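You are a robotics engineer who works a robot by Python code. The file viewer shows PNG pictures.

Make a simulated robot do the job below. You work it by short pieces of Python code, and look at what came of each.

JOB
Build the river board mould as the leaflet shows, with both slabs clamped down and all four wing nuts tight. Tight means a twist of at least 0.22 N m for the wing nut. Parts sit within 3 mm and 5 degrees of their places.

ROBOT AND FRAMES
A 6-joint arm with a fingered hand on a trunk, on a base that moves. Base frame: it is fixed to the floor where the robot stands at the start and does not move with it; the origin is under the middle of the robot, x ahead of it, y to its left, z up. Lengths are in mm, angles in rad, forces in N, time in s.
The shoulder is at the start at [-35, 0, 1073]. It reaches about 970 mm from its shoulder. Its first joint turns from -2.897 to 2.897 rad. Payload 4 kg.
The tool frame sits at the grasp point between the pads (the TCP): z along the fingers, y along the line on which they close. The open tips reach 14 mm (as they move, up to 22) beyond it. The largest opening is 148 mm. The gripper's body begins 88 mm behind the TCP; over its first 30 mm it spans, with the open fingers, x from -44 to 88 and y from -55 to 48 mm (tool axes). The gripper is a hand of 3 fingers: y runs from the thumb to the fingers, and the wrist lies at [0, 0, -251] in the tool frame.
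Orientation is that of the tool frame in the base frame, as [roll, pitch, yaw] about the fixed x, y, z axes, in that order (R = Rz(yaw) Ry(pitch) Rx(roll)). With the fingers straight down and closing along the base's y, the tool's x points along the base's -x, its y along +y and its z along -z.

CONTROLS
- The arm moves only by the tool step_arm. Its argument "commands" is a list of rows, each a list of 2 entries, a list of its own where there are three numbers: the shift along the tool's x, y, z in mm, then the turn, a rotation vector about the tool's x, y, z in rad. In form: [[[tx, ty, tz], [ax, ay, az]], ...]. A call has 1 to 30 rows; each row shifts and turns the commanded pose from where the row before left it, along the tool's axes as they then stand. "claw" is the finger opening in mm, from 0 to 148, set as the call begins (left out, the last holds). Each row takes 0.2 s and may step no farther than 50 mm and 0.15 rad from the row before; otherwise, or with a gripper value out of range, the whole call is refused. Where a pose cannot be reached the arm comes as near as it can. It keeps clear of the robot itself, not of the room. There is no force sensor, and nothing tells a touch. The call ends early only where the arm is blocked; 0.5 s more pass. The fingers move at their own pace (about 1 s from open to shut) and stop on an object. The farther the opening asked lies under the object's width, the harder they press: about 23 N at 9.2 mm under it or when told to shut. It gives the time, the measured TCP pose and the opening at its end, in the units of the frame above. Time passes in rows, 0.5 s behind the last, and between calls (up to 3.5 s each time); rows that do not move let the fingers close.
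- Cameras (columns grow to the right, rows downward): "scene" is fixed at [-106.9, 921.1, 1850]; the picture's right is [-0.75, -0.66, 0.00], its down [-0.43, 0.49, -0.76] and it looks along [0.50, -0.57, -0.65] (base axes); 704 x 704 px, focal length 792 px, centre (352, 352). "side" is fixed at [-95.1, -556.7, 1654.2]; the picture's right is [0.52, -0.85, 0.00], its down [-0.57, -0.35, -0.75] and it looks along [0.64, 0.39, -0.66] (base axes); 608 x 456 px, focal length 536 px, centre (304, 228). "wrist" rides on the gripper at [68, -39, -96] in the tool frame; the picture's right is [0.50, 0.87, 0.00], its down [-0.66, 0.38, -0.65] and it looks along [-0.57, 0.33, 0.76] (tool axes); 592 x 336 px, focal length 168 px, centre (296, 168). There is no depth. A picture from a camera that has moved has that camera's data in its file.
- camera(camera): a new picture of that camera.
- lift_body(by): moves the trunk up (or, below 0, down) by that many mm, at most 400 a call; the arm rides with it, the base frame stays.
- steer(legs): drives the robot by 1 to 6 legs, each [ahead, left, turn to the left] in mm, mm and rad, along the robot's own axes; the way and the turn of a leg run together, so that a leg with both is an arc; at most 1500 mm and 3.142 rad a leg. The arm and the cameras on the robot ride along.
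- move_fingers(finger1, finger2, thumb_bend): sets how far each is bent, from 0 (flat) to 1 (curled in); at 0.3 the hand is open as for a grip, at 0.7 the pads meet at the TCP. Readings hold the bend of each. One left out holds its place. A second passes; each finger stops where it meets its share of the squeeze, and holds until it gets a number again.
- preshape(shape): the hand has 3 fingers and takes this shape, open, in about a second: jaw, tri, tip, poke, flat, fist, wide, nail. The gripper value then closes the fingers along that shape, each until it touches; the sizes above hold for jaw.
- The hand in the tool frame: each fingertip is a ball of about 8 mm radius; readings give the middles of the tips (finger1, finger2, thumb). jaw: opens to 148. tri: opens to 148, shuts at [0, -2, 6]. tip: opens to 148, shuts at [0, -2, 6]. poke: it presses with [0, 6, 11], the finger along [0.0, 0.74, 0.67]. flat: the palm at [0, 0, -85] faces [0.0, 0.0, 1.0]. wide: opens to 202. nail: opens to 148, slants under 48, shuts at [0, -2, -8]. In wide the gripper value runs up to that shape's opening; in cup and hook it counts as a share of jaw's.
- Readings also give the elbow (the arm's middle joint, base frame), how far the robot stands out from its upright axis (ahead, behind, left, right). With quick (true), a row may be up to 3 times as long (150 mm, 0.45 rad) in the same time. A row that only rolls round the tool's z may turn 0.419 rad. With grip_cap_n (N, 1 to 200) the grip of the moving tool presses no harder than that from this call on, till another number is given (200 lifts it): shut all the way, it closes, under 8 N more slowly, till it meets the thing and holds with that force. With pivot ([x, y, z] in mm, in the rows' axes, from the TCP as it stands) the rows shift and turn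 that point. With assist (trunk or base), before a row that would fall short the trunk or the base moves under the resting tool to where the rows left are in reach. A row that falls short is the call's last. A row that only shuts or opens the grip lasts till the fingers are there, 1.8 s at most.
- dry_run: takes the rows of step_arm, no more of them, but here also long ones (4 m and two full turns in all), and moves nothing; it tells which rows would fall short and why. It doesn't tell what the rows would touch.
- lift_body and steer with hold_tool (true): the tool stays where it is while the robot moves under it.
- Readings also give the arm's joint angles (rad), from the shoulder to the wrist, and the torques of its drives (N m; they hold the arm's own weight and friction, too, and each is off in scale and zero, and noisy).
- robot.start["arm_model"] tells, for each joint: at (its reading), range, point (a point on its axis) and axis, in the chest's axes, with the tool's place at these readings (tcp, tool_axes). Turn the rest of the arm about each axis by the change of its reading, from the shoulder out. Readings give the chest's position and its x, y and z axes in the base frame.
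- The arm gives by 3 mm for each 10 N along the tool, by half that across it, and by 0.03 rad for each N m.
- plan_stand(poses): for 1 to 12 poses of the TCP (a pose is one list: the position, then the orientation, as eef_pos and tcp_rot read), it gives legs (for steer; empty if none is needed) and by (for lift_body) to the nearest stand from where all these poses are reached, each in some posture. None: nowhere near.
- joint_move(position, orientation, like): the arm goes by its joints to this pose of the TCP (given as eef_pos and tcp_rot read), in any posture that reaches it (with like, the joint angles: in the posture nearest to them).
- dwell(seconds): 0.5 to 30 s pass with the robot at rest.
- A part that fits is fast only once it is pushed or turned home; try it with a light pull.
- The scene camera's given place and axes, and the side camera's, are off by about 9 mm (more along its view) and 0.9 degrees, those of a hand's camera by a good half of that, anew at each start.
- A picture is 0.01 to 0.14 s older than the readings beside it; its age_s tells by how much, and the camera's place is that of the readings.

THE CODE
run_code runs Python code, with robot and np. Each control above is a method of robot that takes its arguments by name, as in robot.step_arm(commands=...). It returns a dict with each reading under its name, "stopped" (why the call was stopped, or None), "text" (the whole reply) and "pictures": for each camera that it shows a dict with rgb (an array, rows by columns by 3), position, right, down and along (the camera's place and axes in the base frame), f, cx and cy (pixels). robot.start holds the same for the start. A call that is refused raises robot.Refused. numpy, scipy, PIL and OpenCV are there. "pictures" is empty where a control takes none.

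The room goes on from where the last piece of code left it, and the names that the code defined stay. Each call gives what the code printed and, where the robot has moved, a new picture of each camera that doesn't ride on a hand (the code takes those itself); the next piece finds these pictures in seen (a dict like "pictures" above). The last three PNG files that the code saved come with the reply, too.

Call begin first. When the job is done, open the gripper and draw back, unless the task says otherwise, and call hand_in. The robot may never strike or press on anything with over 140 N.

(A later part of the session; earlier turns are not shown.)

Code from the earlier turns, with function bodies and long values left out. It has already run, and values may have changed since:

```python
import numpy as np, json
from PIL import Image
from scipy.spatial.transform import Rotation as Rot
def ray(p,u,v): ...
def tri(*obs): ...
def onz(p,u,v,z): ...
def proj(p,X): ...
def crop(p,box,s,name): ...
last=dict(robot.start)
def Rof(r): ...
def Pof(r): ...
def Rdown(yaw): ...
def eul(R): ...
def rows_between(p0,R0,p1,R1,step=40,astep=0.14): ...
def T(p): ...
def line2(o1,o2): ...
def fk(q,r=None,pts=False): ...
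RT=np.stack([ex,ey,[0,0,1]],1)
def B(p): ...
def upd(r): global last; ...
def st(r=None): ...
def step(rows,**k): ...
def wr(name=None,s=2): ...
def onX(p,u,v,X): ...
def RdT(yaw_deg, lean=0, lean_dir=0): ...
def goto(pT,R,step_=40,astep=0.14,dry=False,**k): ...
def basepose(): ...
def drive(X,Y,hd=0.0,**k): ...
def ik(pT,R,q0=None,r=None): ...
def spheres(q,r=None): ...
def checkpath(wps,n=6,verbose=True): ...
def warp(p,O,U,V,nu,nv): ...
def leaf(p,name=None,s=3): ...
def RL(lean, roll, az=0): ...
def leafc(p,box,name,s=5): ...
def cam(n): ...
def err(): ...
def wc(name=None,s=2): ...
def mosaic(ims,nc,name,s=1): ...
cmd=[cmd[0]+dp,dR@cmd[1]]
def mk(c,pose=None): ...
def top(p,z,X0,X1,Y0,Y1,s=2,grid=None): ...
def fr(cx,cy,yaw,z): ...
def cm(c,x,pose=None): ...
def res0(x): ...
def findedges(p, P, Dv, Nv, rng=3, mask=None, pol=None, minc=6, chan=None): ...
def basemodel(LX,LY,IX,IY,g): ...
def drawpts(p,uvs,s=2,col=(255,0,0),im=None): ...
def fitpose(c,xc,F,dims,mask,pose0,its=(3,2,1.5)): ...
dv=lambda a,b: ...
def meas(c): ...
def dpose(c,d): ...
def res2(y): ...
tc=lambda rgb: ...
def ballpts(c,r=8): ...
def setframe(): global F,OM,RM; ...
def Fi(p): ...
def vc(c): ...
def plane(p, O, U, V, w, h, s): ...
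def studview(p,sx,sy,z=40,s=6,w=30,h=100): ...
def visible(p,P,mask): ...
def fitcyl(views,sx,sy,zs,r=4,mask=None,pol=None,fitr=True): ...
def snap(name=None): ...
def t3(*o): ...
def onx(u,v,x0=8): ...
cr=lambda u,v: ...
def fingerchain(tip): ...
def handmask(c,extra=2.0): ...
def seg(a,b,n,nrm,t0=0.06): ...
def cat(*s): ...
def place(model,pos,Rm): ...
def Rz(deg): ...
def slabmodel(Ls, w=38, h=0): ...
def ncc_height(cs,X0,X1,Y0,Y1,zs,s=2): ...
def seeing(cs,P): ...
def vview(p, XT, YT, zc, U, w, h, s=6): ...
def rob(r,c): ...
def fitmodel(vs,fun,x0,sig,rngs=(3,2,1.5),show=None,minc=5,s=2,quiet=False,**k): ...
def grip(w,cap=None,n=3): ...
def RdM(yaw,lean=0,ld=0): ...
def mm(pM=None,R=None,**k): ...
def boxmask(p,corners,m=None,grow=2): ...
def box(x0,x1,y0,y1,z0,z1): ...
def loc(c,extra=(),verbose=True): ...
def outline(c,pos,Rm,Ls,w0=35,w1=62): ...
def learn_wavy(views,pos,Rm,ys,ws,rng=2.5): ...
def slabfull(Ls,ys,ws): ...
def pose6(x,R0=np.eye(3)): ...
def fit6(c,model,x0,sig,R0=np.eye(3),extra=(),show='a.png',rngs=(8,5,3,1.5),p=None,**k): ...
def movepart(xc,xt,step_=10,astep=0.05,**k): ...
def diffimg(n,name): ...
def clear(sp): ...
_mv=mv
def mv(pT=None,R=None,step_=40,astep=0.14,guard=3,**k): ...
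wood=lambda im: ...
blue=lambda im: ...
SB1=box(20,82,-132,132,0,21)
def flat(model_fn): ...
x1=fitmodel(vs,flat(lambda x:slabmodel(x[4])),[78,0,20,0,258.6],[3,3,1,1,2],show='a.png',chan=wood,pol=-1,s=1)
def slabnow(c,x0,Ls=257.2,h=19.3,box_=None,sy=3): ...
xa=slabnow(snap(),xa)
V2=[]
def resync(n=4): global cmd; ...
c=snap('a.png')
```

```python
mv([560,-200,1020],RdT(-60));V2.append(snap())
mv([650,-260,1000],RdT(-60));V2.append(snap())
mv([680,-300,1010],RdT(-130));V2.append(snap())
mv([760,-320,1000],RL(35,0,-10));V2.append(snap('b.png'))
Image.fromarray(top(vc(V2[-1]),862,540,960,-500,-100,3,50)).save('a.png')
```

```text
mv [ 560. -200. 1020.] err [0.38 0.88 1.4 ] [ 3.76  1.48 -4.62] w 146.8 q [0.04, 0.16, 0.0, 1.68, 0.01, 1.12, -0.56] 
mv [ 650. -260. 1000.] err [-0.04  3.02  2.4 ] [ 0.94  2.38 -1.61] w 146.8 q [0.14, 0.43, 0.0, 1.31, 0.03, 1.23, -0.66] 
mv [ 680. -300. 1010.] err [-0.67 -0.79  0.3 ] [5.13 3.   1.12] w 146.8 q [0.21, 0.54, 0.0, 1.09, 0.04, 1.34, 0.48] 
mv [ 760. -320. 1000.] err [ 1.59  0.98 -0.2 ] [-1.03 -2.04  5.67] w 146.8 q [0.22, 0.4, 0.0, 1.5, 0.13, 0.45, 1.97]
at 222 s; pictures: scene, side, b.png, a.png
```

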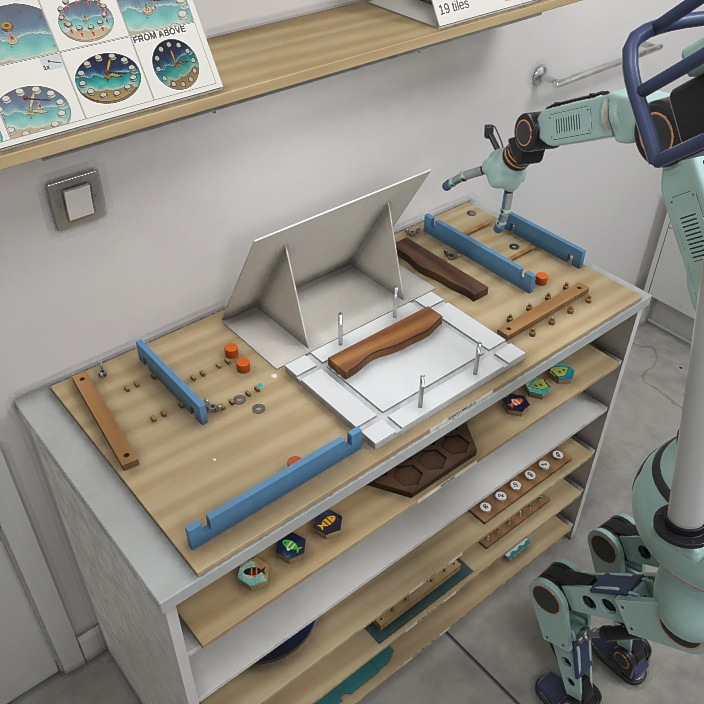

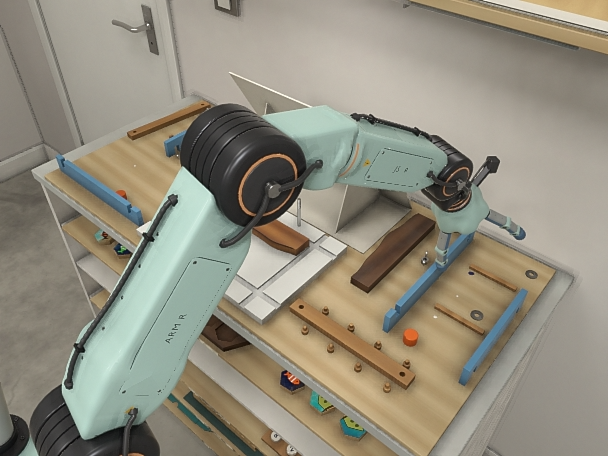

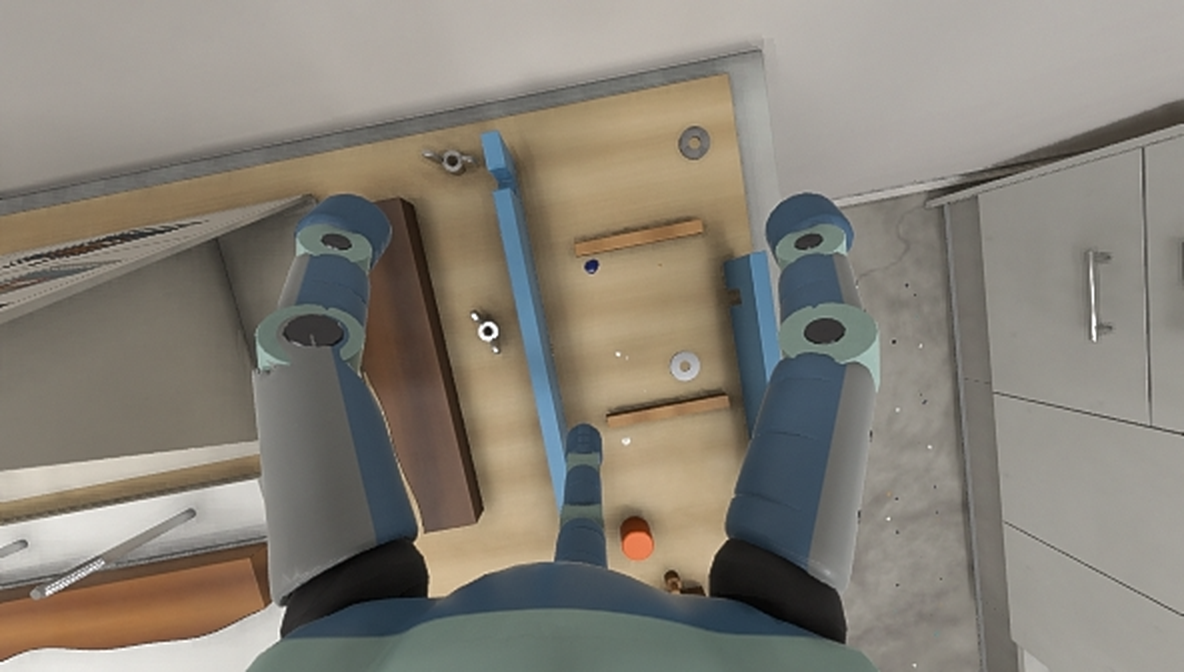

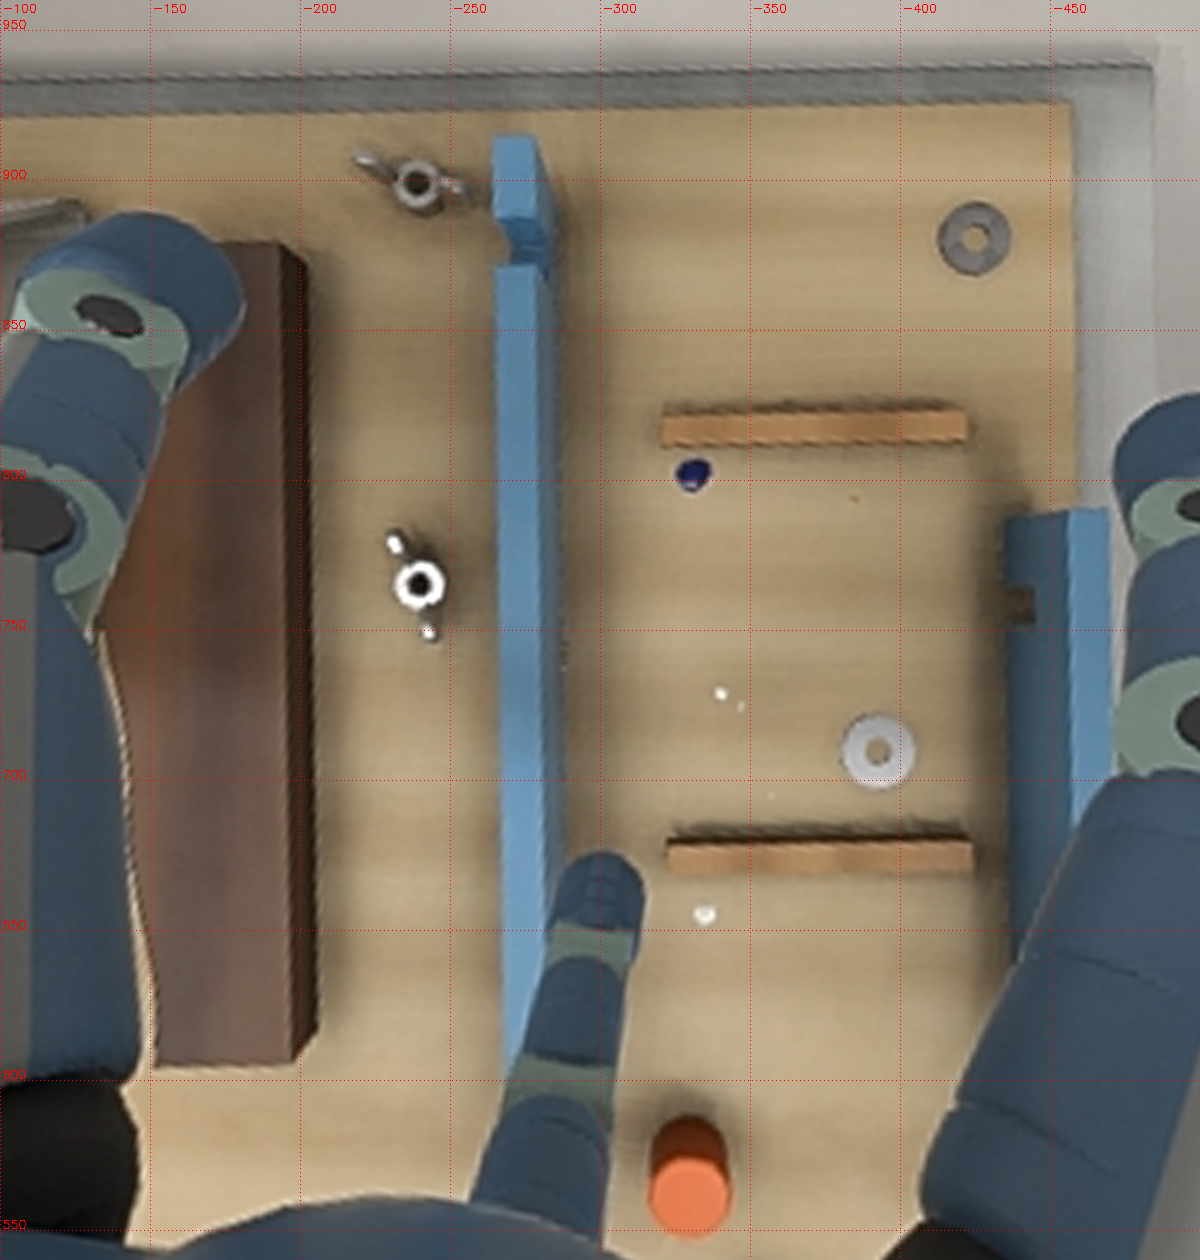

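```python
vs=[(vc(c),handmask(c)) for c in V2[-4:]]
xd=fitmodel(vs,lambda x,p:place(slabmodel(257.2),B(x[:3]),RT@Rz(x[3])),[744,-203,879.3,-89],[5,5,.02,3],show='a.png',s=1)
u=Rz(xd[3]);g=xd[:3]+u@[-15.3,-44,0];print(g)
YD=xd[3]-90
mv([690,-260,1010],RdT(-180))
checkpath([([g[0],g[1],990],RdT(YD)),([g[0],g[1],878],RdT(YD))])
checkpath([([g[0]-30,g[1]-20,960],RdT(YD)),([g[0],g[1],915],RdT(YD)),([g[0],g[1],878],RdT(YD))])
```

```text
fit [ 743.83 -204.41  879.32  -89.23] sd [0.06 0.04 0.02 0.03] n [56, 47, 21, 49] med 0.233
[ 699.62 -189.71  879.32]
mv [ 690. -260. 1010.] err [ 0.14 -0.94  1.7 ] [-1.59  3.   -3.22] w 146.8 q [0.13, 0.55, 0.0, 1.07, 0.02, 1.35, 1.44] 
[ 699.62 -189.71  990.  ] err 0.0 {'card': (1, 'cam'), 'wall': (137, 'cam'), 'shelf': (51, 'hand-251')} [0.01, 0.58, 0.0, 1.08, 0.0, 1.3, 1.55] cam [ 767.09 -149.79 1086.  ]
[ 699.62 -189.71  878.  ] err 0.0 {'card': (-5, 'cam'), 'wall': (137, 'cam'), 'shelf': (87, 'fore')} [0.01, 0.68, 0.0, 1.22, 0.0, 1.06, 1.55] cam [ 767.09 -149.79  974.  ]
[ 669.62 -209.71  960.  ] err 0.0 {'card': (20, 'cam'), 'wall': (150, 'cam'), 'shelf': (57, 'hand-251')} [0.05, 0.51, 0.0, 1.3, 0.01, 1.16, 1.51] cam [ 737.09 -169.79 1056.  ]
[ 699.62 -189.71  915.  ] err 0.0 {'card': (2, 'cam'), 'wall': (137, 'cam'), 'shelf': (108, 'hand-251')} [0.01, 0.64, 0.0, 1.19, 0.0, 1.13, 1.55] cam [ 767.09 -149.79 1011.  ]
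[ 699.62 -189.71  878.  ] err 0.0 {'card': (4, 'cam'), 'wall': (137, 'cam'), 'shelf': (138, 'fore')} [0.01, 0.68, 0.0, 1.22, 0.0, 1.06, 1.55] cam [ 767.09 -149.79  974.  ]
at 224 s; pictures: scene, side, a.png
```

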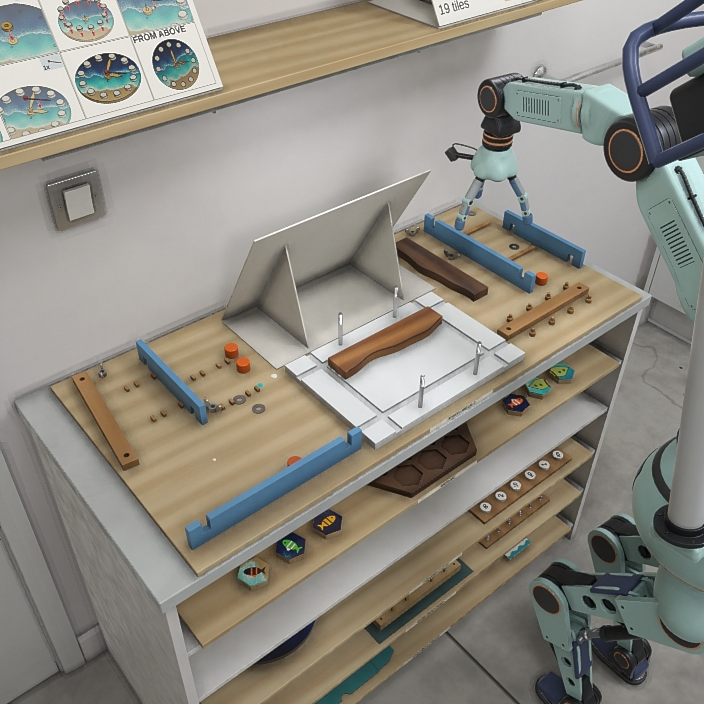

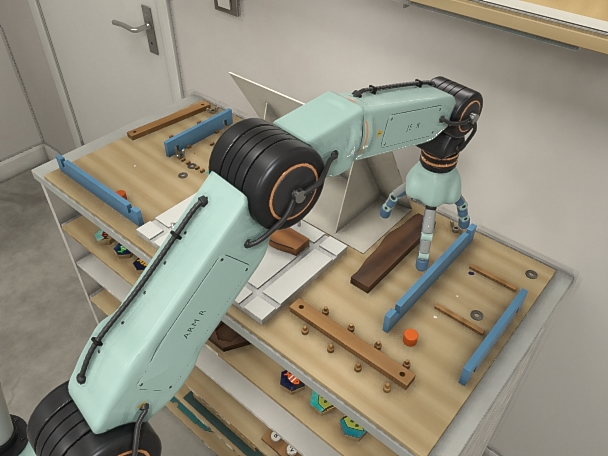

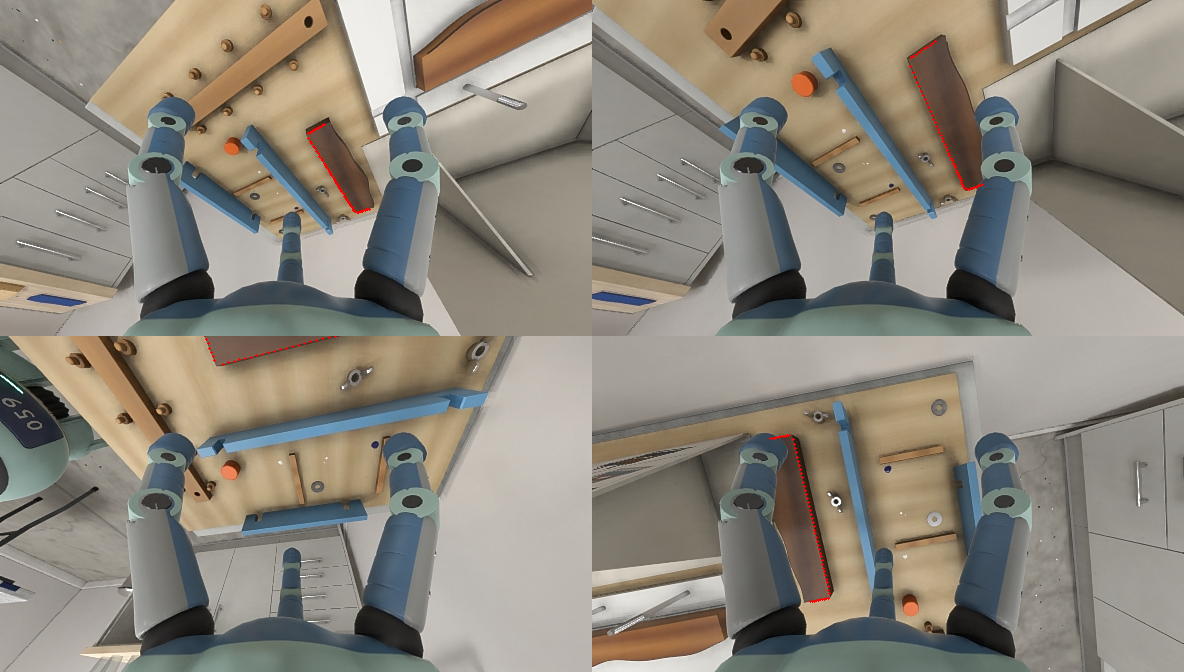

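```python
g=xd[:3]+u@[-14.5,-51,0];print(g)
mv([640,-200,1000],RdT(YD),claw=98)
mv([655,g[1]-2,950],step_=20)
mv([678,g[1]-0.3,908],step_=12)
mv([g[0],g[1],878],step_=8);print(clear(spheres(last['joint angles'])))
cpre=snap('a.png');print(last['fingertips'])
```

```text
[ 692.63 -190.6   879.32]
mv [ 640. -200. 1000.] err [-1.37  3.27 -0.2 ] [-6.61  0.91  1.27] w 111.0 q [0.02, 0.38, 0.0, 1.4, -0.0, 1.19, 1.54] 
mv [ 655.  -192.6  950. ] err [ 0.13  1.39 -1.  ] [-3.62  1.95  2.27] w 98.3 q [0.01, 0.47, 0.0, 1.39, -0.0, 1.11, 1.55] 
mv [ 678.  -190.9  908. ] err [ 0.41  0.1  -1.1 ] [-2.62  1.96  2.26] w 98.3 q [0.01, 0.58, 0.0, 1.32, -0.0, 1.07, 1.55] 
mv [ 692.6 -190.6  878. ] err [-0.12  0.94  0.  ] [-2.62  1.96  2.26] w 98.3 q [0.01, 0.66, 0.0, 1.26, -0.0, 1.04, 1.55] 
{'card': (20, 'hand-251'), 'wall': (144, 'cam'), 'shelf': (160, 'fore')}
[[48.6, 28.4, 5.9], [-48.6, 27.5, 5.9], [0.3, -57.3, 6.1]]
at 229 s; pictures: scene, side, a.png
```

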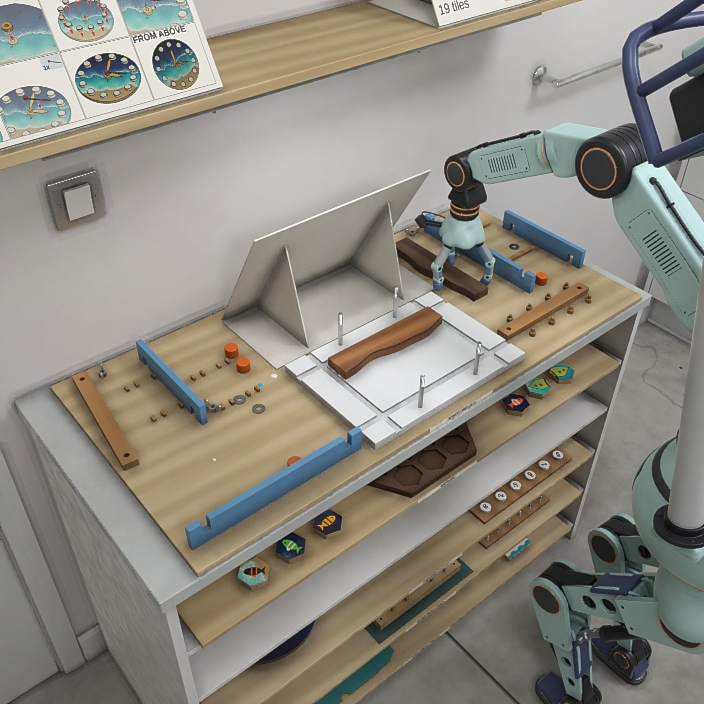

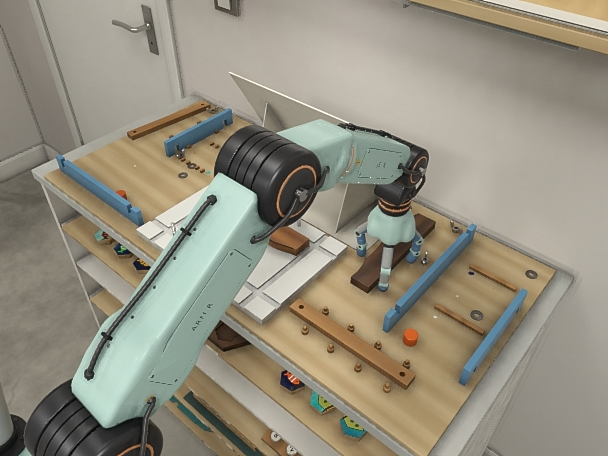

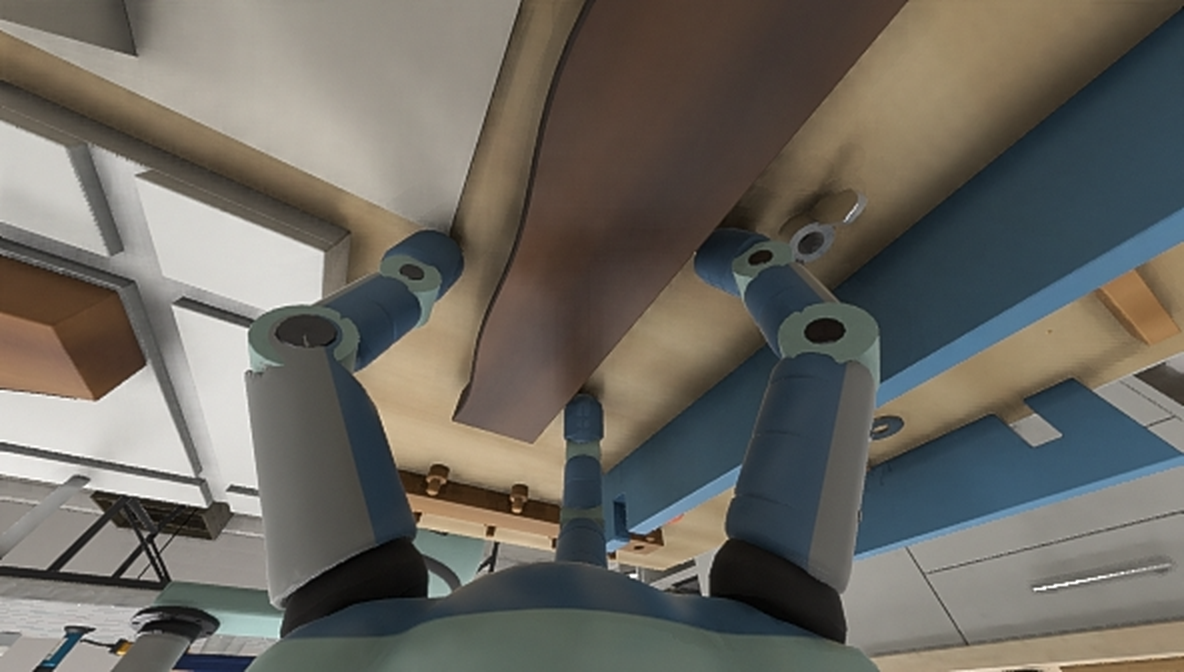

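```python
grip(62,20)
c=snap()
mv([g[0]-5,g[1],890],step_=4);print(last['fingertips']);c=snap('a.png')
D=cam('side');crop(D,(320,170,480,330),5,'b.png')
```

```text
grip 63.9 [[30.4, 20.0, 4.4], [-30.8, 18.7, 5.6], [0.5, -42.5, 6.8]] 
mv [ 687.6 -190.6  890. ] err [ 0.48  1.19 -0.7 ] [-3.62  1.95  2.27] w 63.5 q [0.01, 0.63, 0.0, 1.28, -0.0, 1.06, 1.55] 
[[32.3, 19.4, 6.5], [-32.2, 20.0, 6.6], [0.5, -42.5, 6.8]]
at 232 s; pictures: scene, side, a.png, b.png
```

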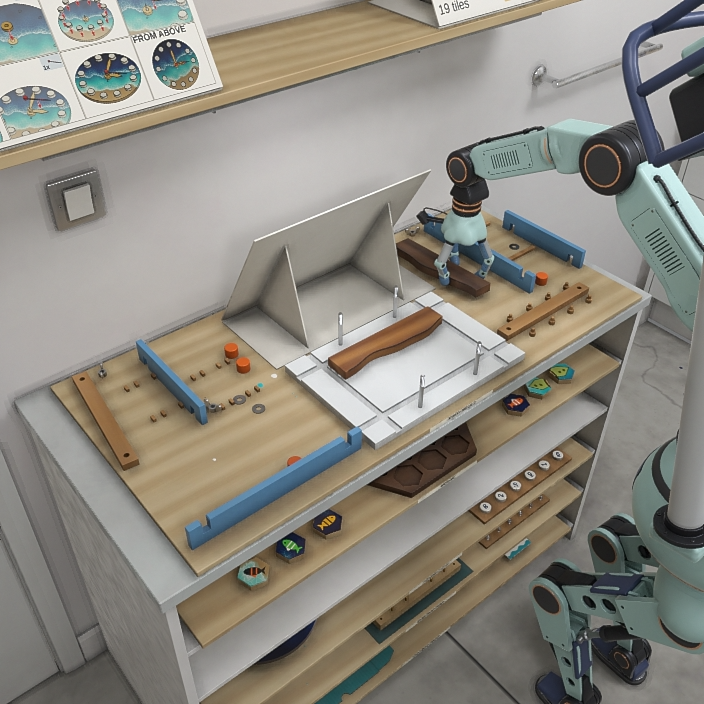

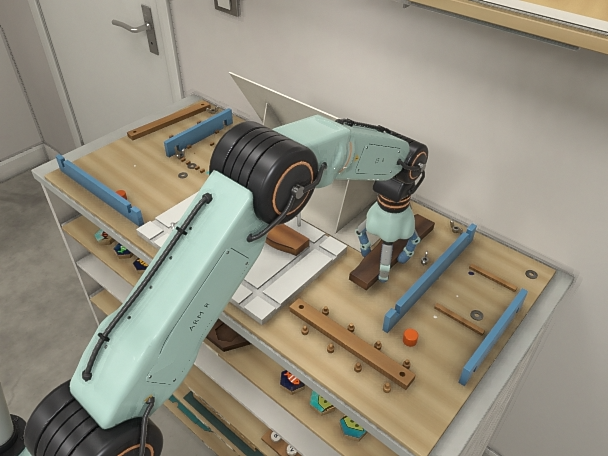

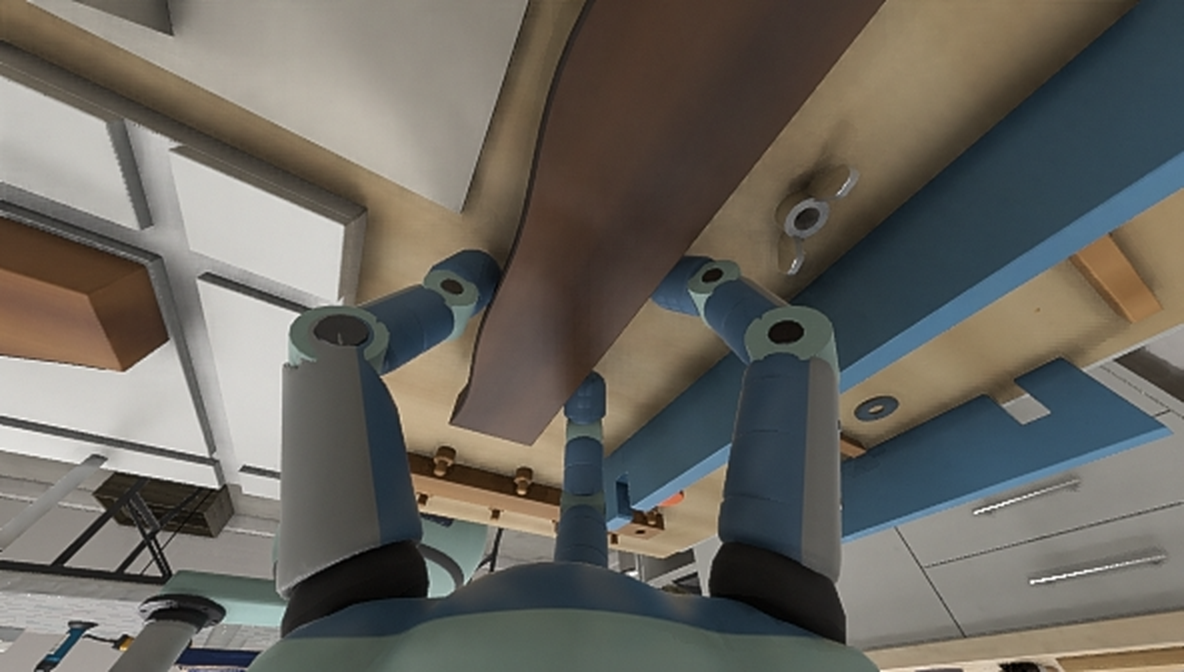

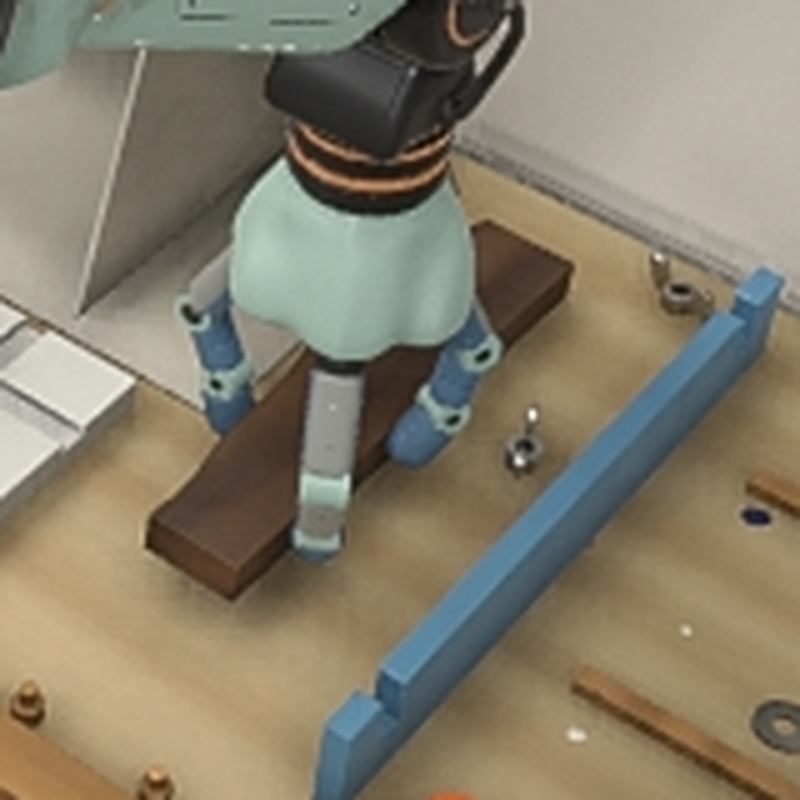

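```python
grip(54,23)
mv([g[0]-14,g[1],905],step_=4);print(last['fingertips']);c=snap('a.png')
D=cam('side');crop(D,(320,170,480,330),5,'b.png')
```

```text
grip 57.0 [[18.6, 18.3, 2.8], [-18.9, 18.8, 2.7], [0.5, -42.5, 6.8]] 
mv [ 678.6 -190.6  905. ] err [-0.87 -0.01 -0.5 ] [-3.62  1.95  2.27] w 57.6 q [0.01, 0.59, 0.0, 1.31, -0.0, 1.06, 1.55] 
[[20.5, 19.6, 2.8], [-20.1, 18.5, 1.6], [-0.3, -40.9, 5.8]]
at 234 s; pictures: scene, side, a.png, b.png
```

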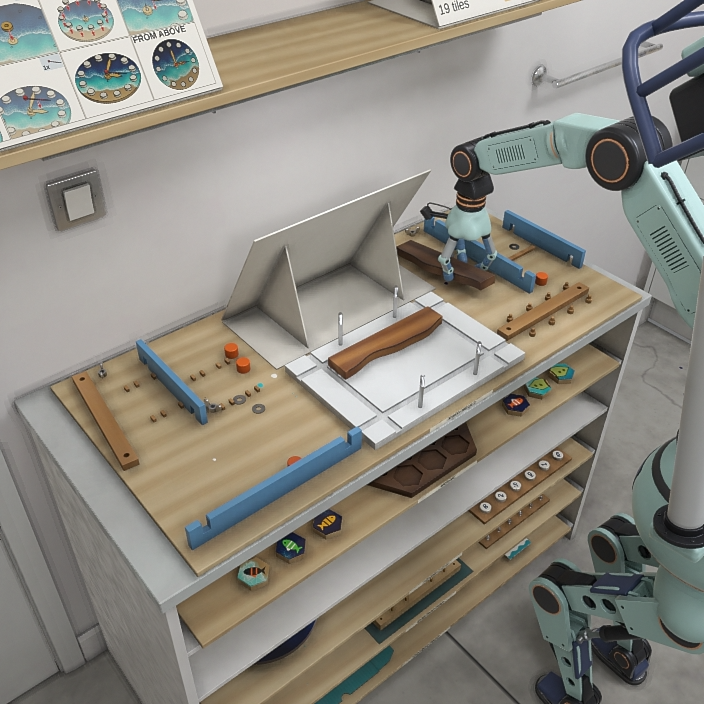

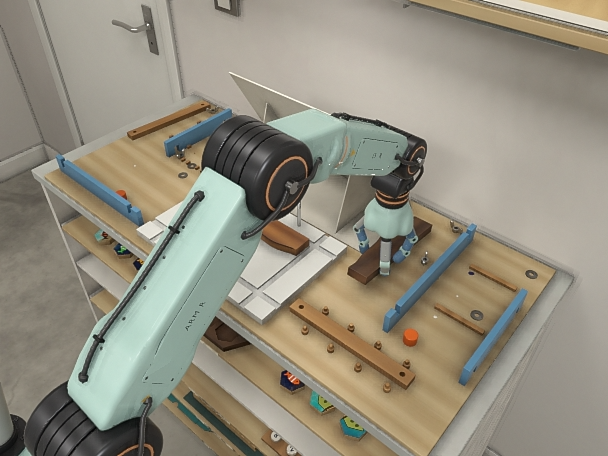

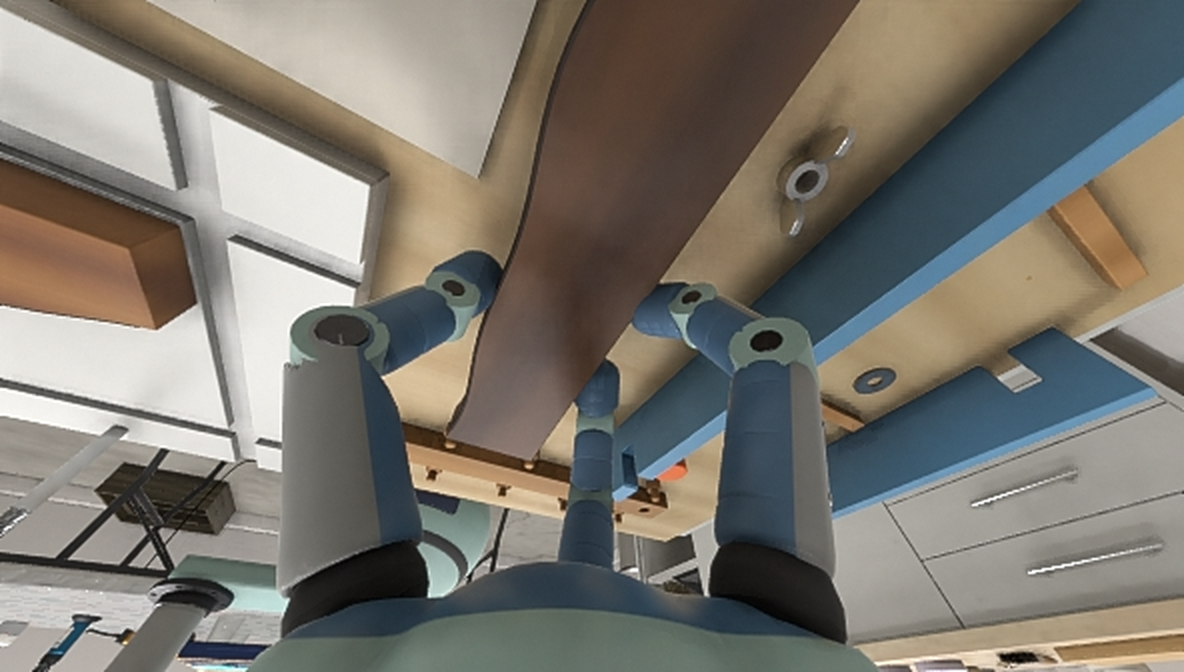

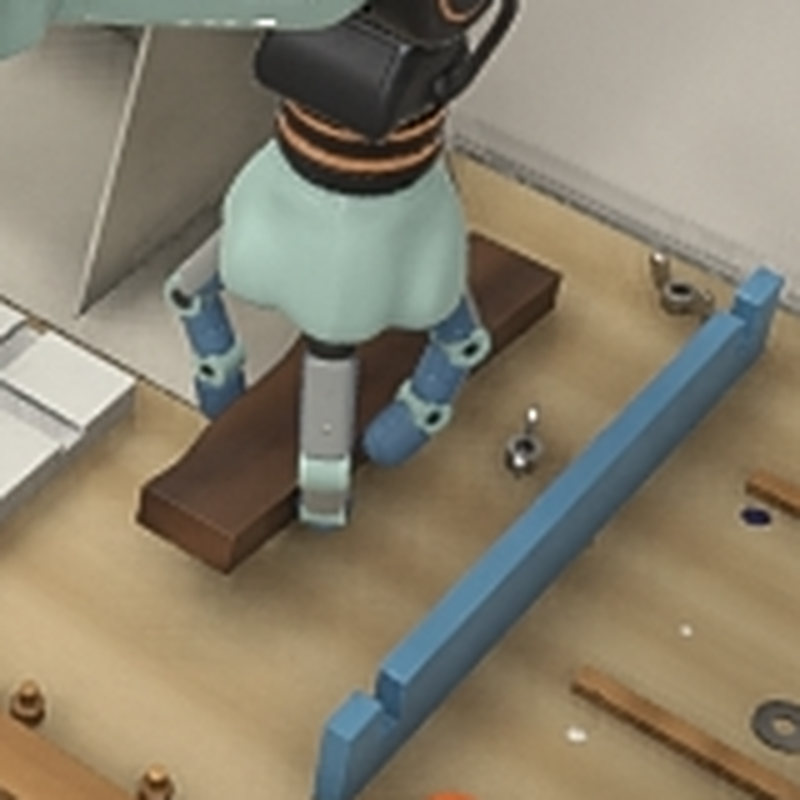

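```python
mv([g[0]-35,g[1]-1,886],step_=5)
mv([g[0]-58,g[1]-2,883],step_=5)
mv([g[0]-58,g[1]-2,877.5],step_=3)
grip(98)
mv([g[0]-58,g[1]-2,925],step_=12)
c1=snap()
mv([630,-215,985],RdT(-130),claw=148);c2=snap()
mv([630,-200,985],RdT(-45));c3=snap()
vs=[(vc(c),handmask(c)) for c in (c1,c2,c3)]
xd=fitmodel(vs,lambda x,p:place(slabmodel(257.2),B(x[:3]),RT@Rz(x[3])),[686,-206,879.3,-89],[5,5,.02,3],show='a.png',s=1,rngs=(6,4,2,1.5))
```

```text
mv [ 657.6 -191.6  886. ] err [ 1.03 -2.45 -0.6 ] [-2.58 -1.04  1.26] w 56.6 q [0.02, 0.56, 0.0, 1.44, -0.0, 0.97, 1.54] 
mv [ 634.6 -192.6  883. ] err [ 0.8  -0.32 -1.8 ] [-2.61  0.96  1.26] w 56.6 q [0.02, 0.51, 0.0, 1.54, -0.0, 0.92, 1.54] 
mv [ 634.6 -192.6  877.5] err [1.97 0.49 1.1 ] [-2.58 -1.04  3.26] w 57.0 q [0.02, 0.51, 0.0, 1.54, 0.0, 0.91, 1.54] 
grip 98.4 [[49.5, 28.2, 6.0], [-49.2, 29.2, 6.2], [0.0, -57.5, 5.7]] 
mv [ 634.6 -192.6  925. ] err [ 0.2  -1.54  0.8 ] [-2.61  0.96  1.26] w 98.2 q [0.02, 0.45, 0.0, 1.51, -0.0, 1.01, 1.54] 
mv [ 630. -215.  985.] err [ 0.77 -0.06  0.9 ] [ 3.32 -2.26 -1.88] w 147.9 q [0.06, 0.37, 0.0, 1.45, 0.02, 1.14, 0.64] 
mv [ 630. -200.  985.] err [ 1.03  0.31 -1.  ] [-1.13  2.54  3.59] w 147.9 q [0.03, 0.38, 0.0, 1.45, 0.0, 1.14, -0.82] 
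fit [ 686.18 -207.    879.32  -88.92] sd [0.05 0.03 0.02 0.03] n [41, 58, 60] med 0.209
at 246 s; pictures: scene, side, a.png
```

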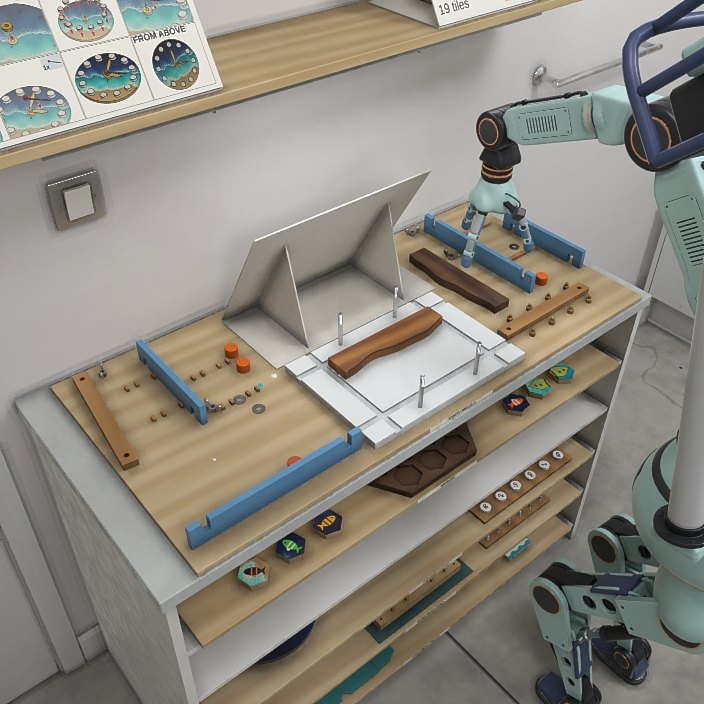

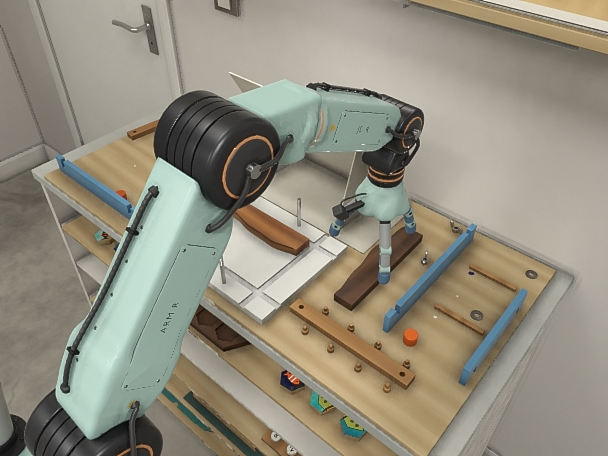

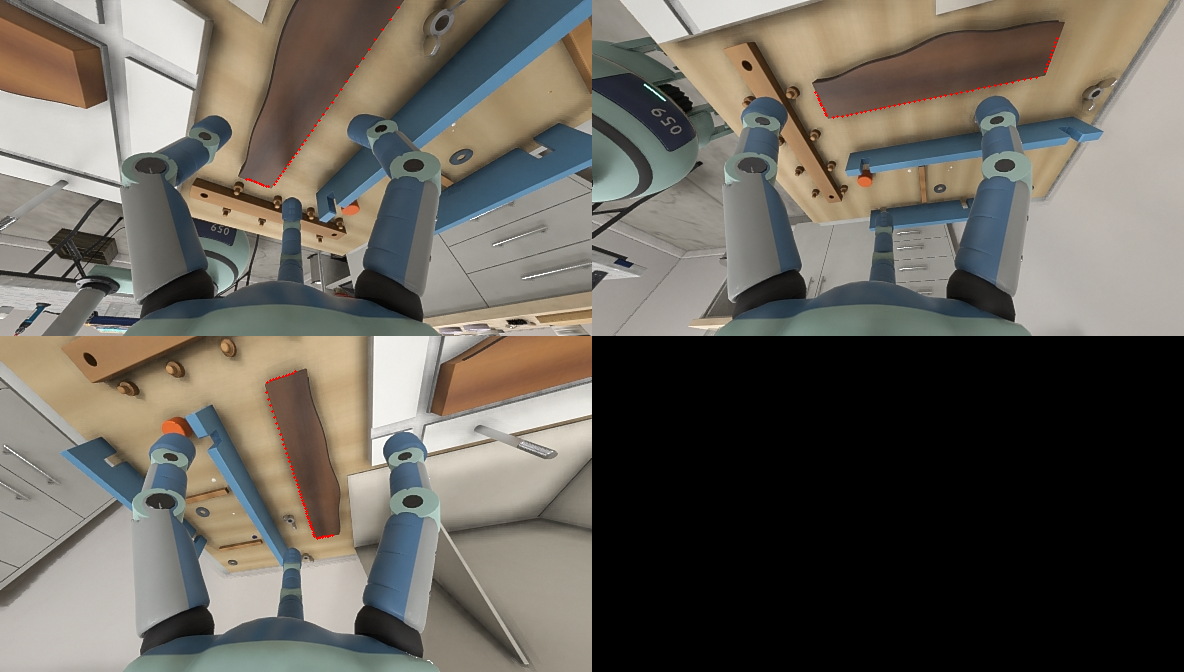

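```python
im=outline(c3,B(xd[:3]),RT@Rz(xd[3]),257.2,-5,70);im2=outline(c2,B(xd[:3]),RT@Rz(xd[3]),257.2,-5,70);mosaic([im,im2],1,'a.png')
```

```text
at 246 s; pictures: a.png
```

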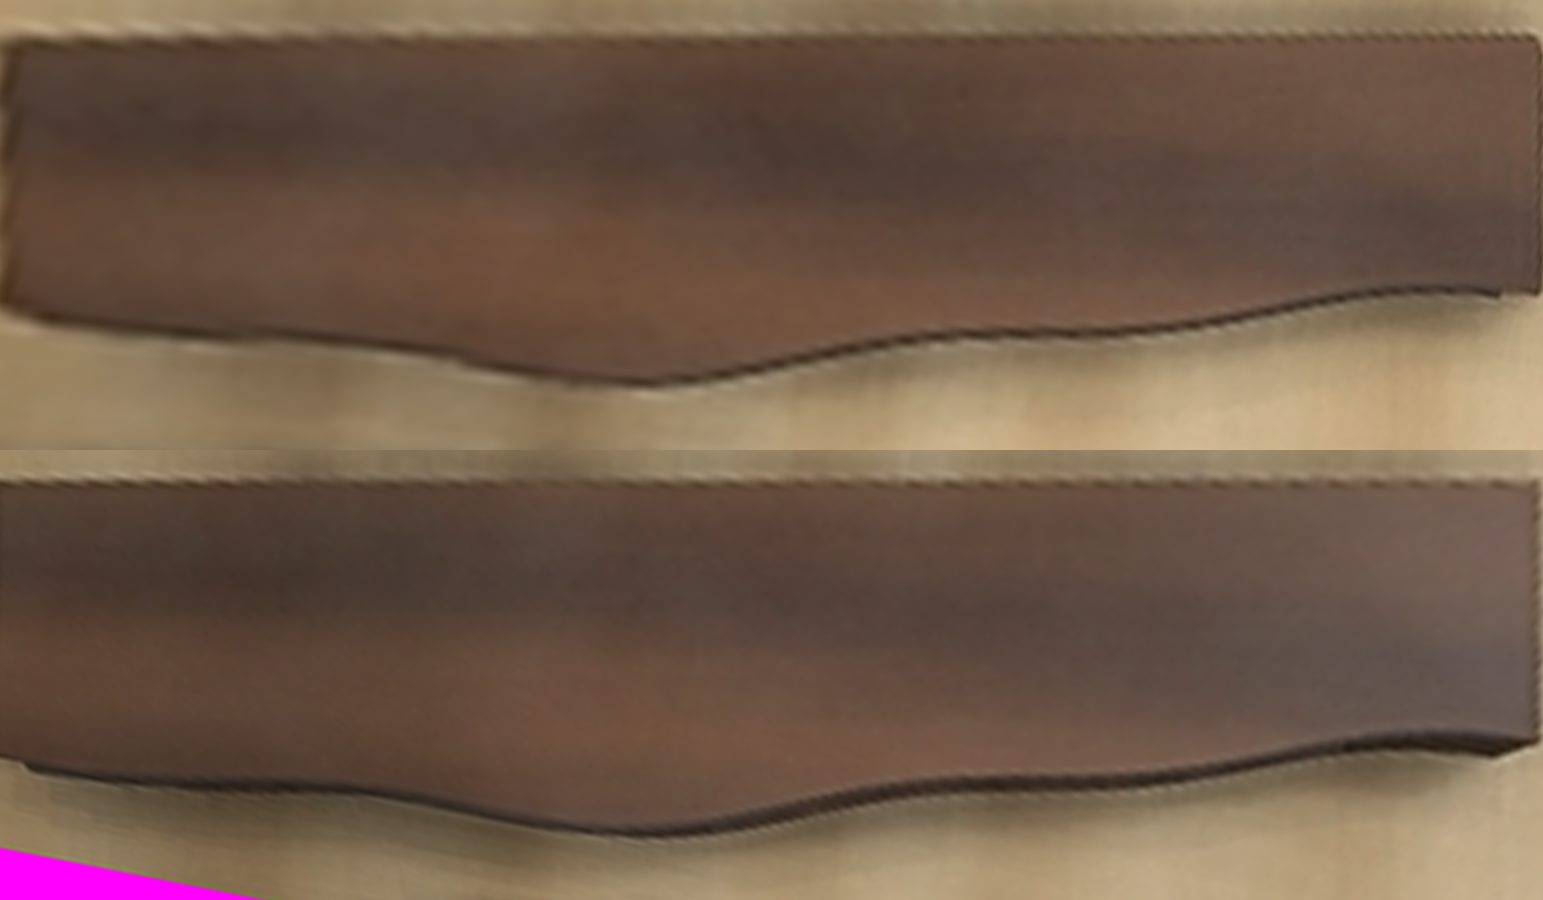

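```python
u=Rz(xd[3]);g=xd[:3]+u@[-16,3,0];YD=xd[3]-90;print(g)
mv([630,-205,985],RdT(-120),claw=104);mv([640,-200,985],RdT(YD))
mv([655,g[1]-2,950],step_=20)
mv([678,g[1]-0.3,908],step_=12)
mv([g[0],g[1],877.5],step_=8)
grip(67,20)
mv([g[0]-3,g[1],890],step_=4);mv([g[0]-14,g[1],908],step_=5);print(last['fingertips']);c=snap('a.png')
D=cam('side');crop(D,(320,170,480,330),5,'b.png')
```

```text
[ 688.88 -190.95  879.32]
mv [ 630. -205.  985.] err [ 0.19  0.19 -1.1 ] [-4.89  3.52 -4.42] w 101.1 q [0.04, 0.38, 0.0, 1.45, 0.0, 1.14, 0.49] 
mv [ 640. -200.  985.] err [ 1.1   0.75 -0.5 ] [1.57 1.03 1.89] w 101.1 q [0.03, 0.4, 0.0, 1.4, 0.01, 1.16, 1.52] 
mv [ 655.  -192.9  950. ] err [-0.05 -0.74  0.9 ] [1.57 1.04 6.89] w 101.1 q [0.02, 0.47, 0.0, 1.38, 0.0, 1.11, 1.53] 
mv [ 678.  -191.2  908. ] err [ 1.73 -1.36  0.7 ] [1.57 1.04 6.89] w 101.1 q [0.02, 0.58, 0.0, 1.31, 0.0, 1.07, 1.53] 
mv [ 688.9 -190.9  877.5] err [ 1.63 -0.59 -0.6 ] [1.57 1.03 4.89] w 101.1 q [0.01, 0.65, 0.0, 1.28, 0.0, 1.03, 1.53] 
grip 68.8 [[30.1, 20.1, 5.9], [-30.6, 19.8, 6.8], [0.4, -48.2, 6.5]] 
mv [ 685.9 -190.9  890. ] err [ 1.19  0.53 -0.1 ] [1.59 0.04 6.89] w 69.1 q [0.01, 0.62, 0.0, 1.29, 0.0, 1.05, 1.53] 
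mv [ 674.9 -190.9  908. ] err [ 2.59 -2.05  0.9 ] [1.59 0.04 6.89] w 69.1 q [0.02, 0.58, 0.0, 1.32, 0.0, 1.06, 1.53] 
[[30.1, 20.1, 5.9], [-30.7, 19.3, 5.9], [0.4, -48.2, 6.5]]
at 258 s; pictures: scene, side, a.png, b.png
```

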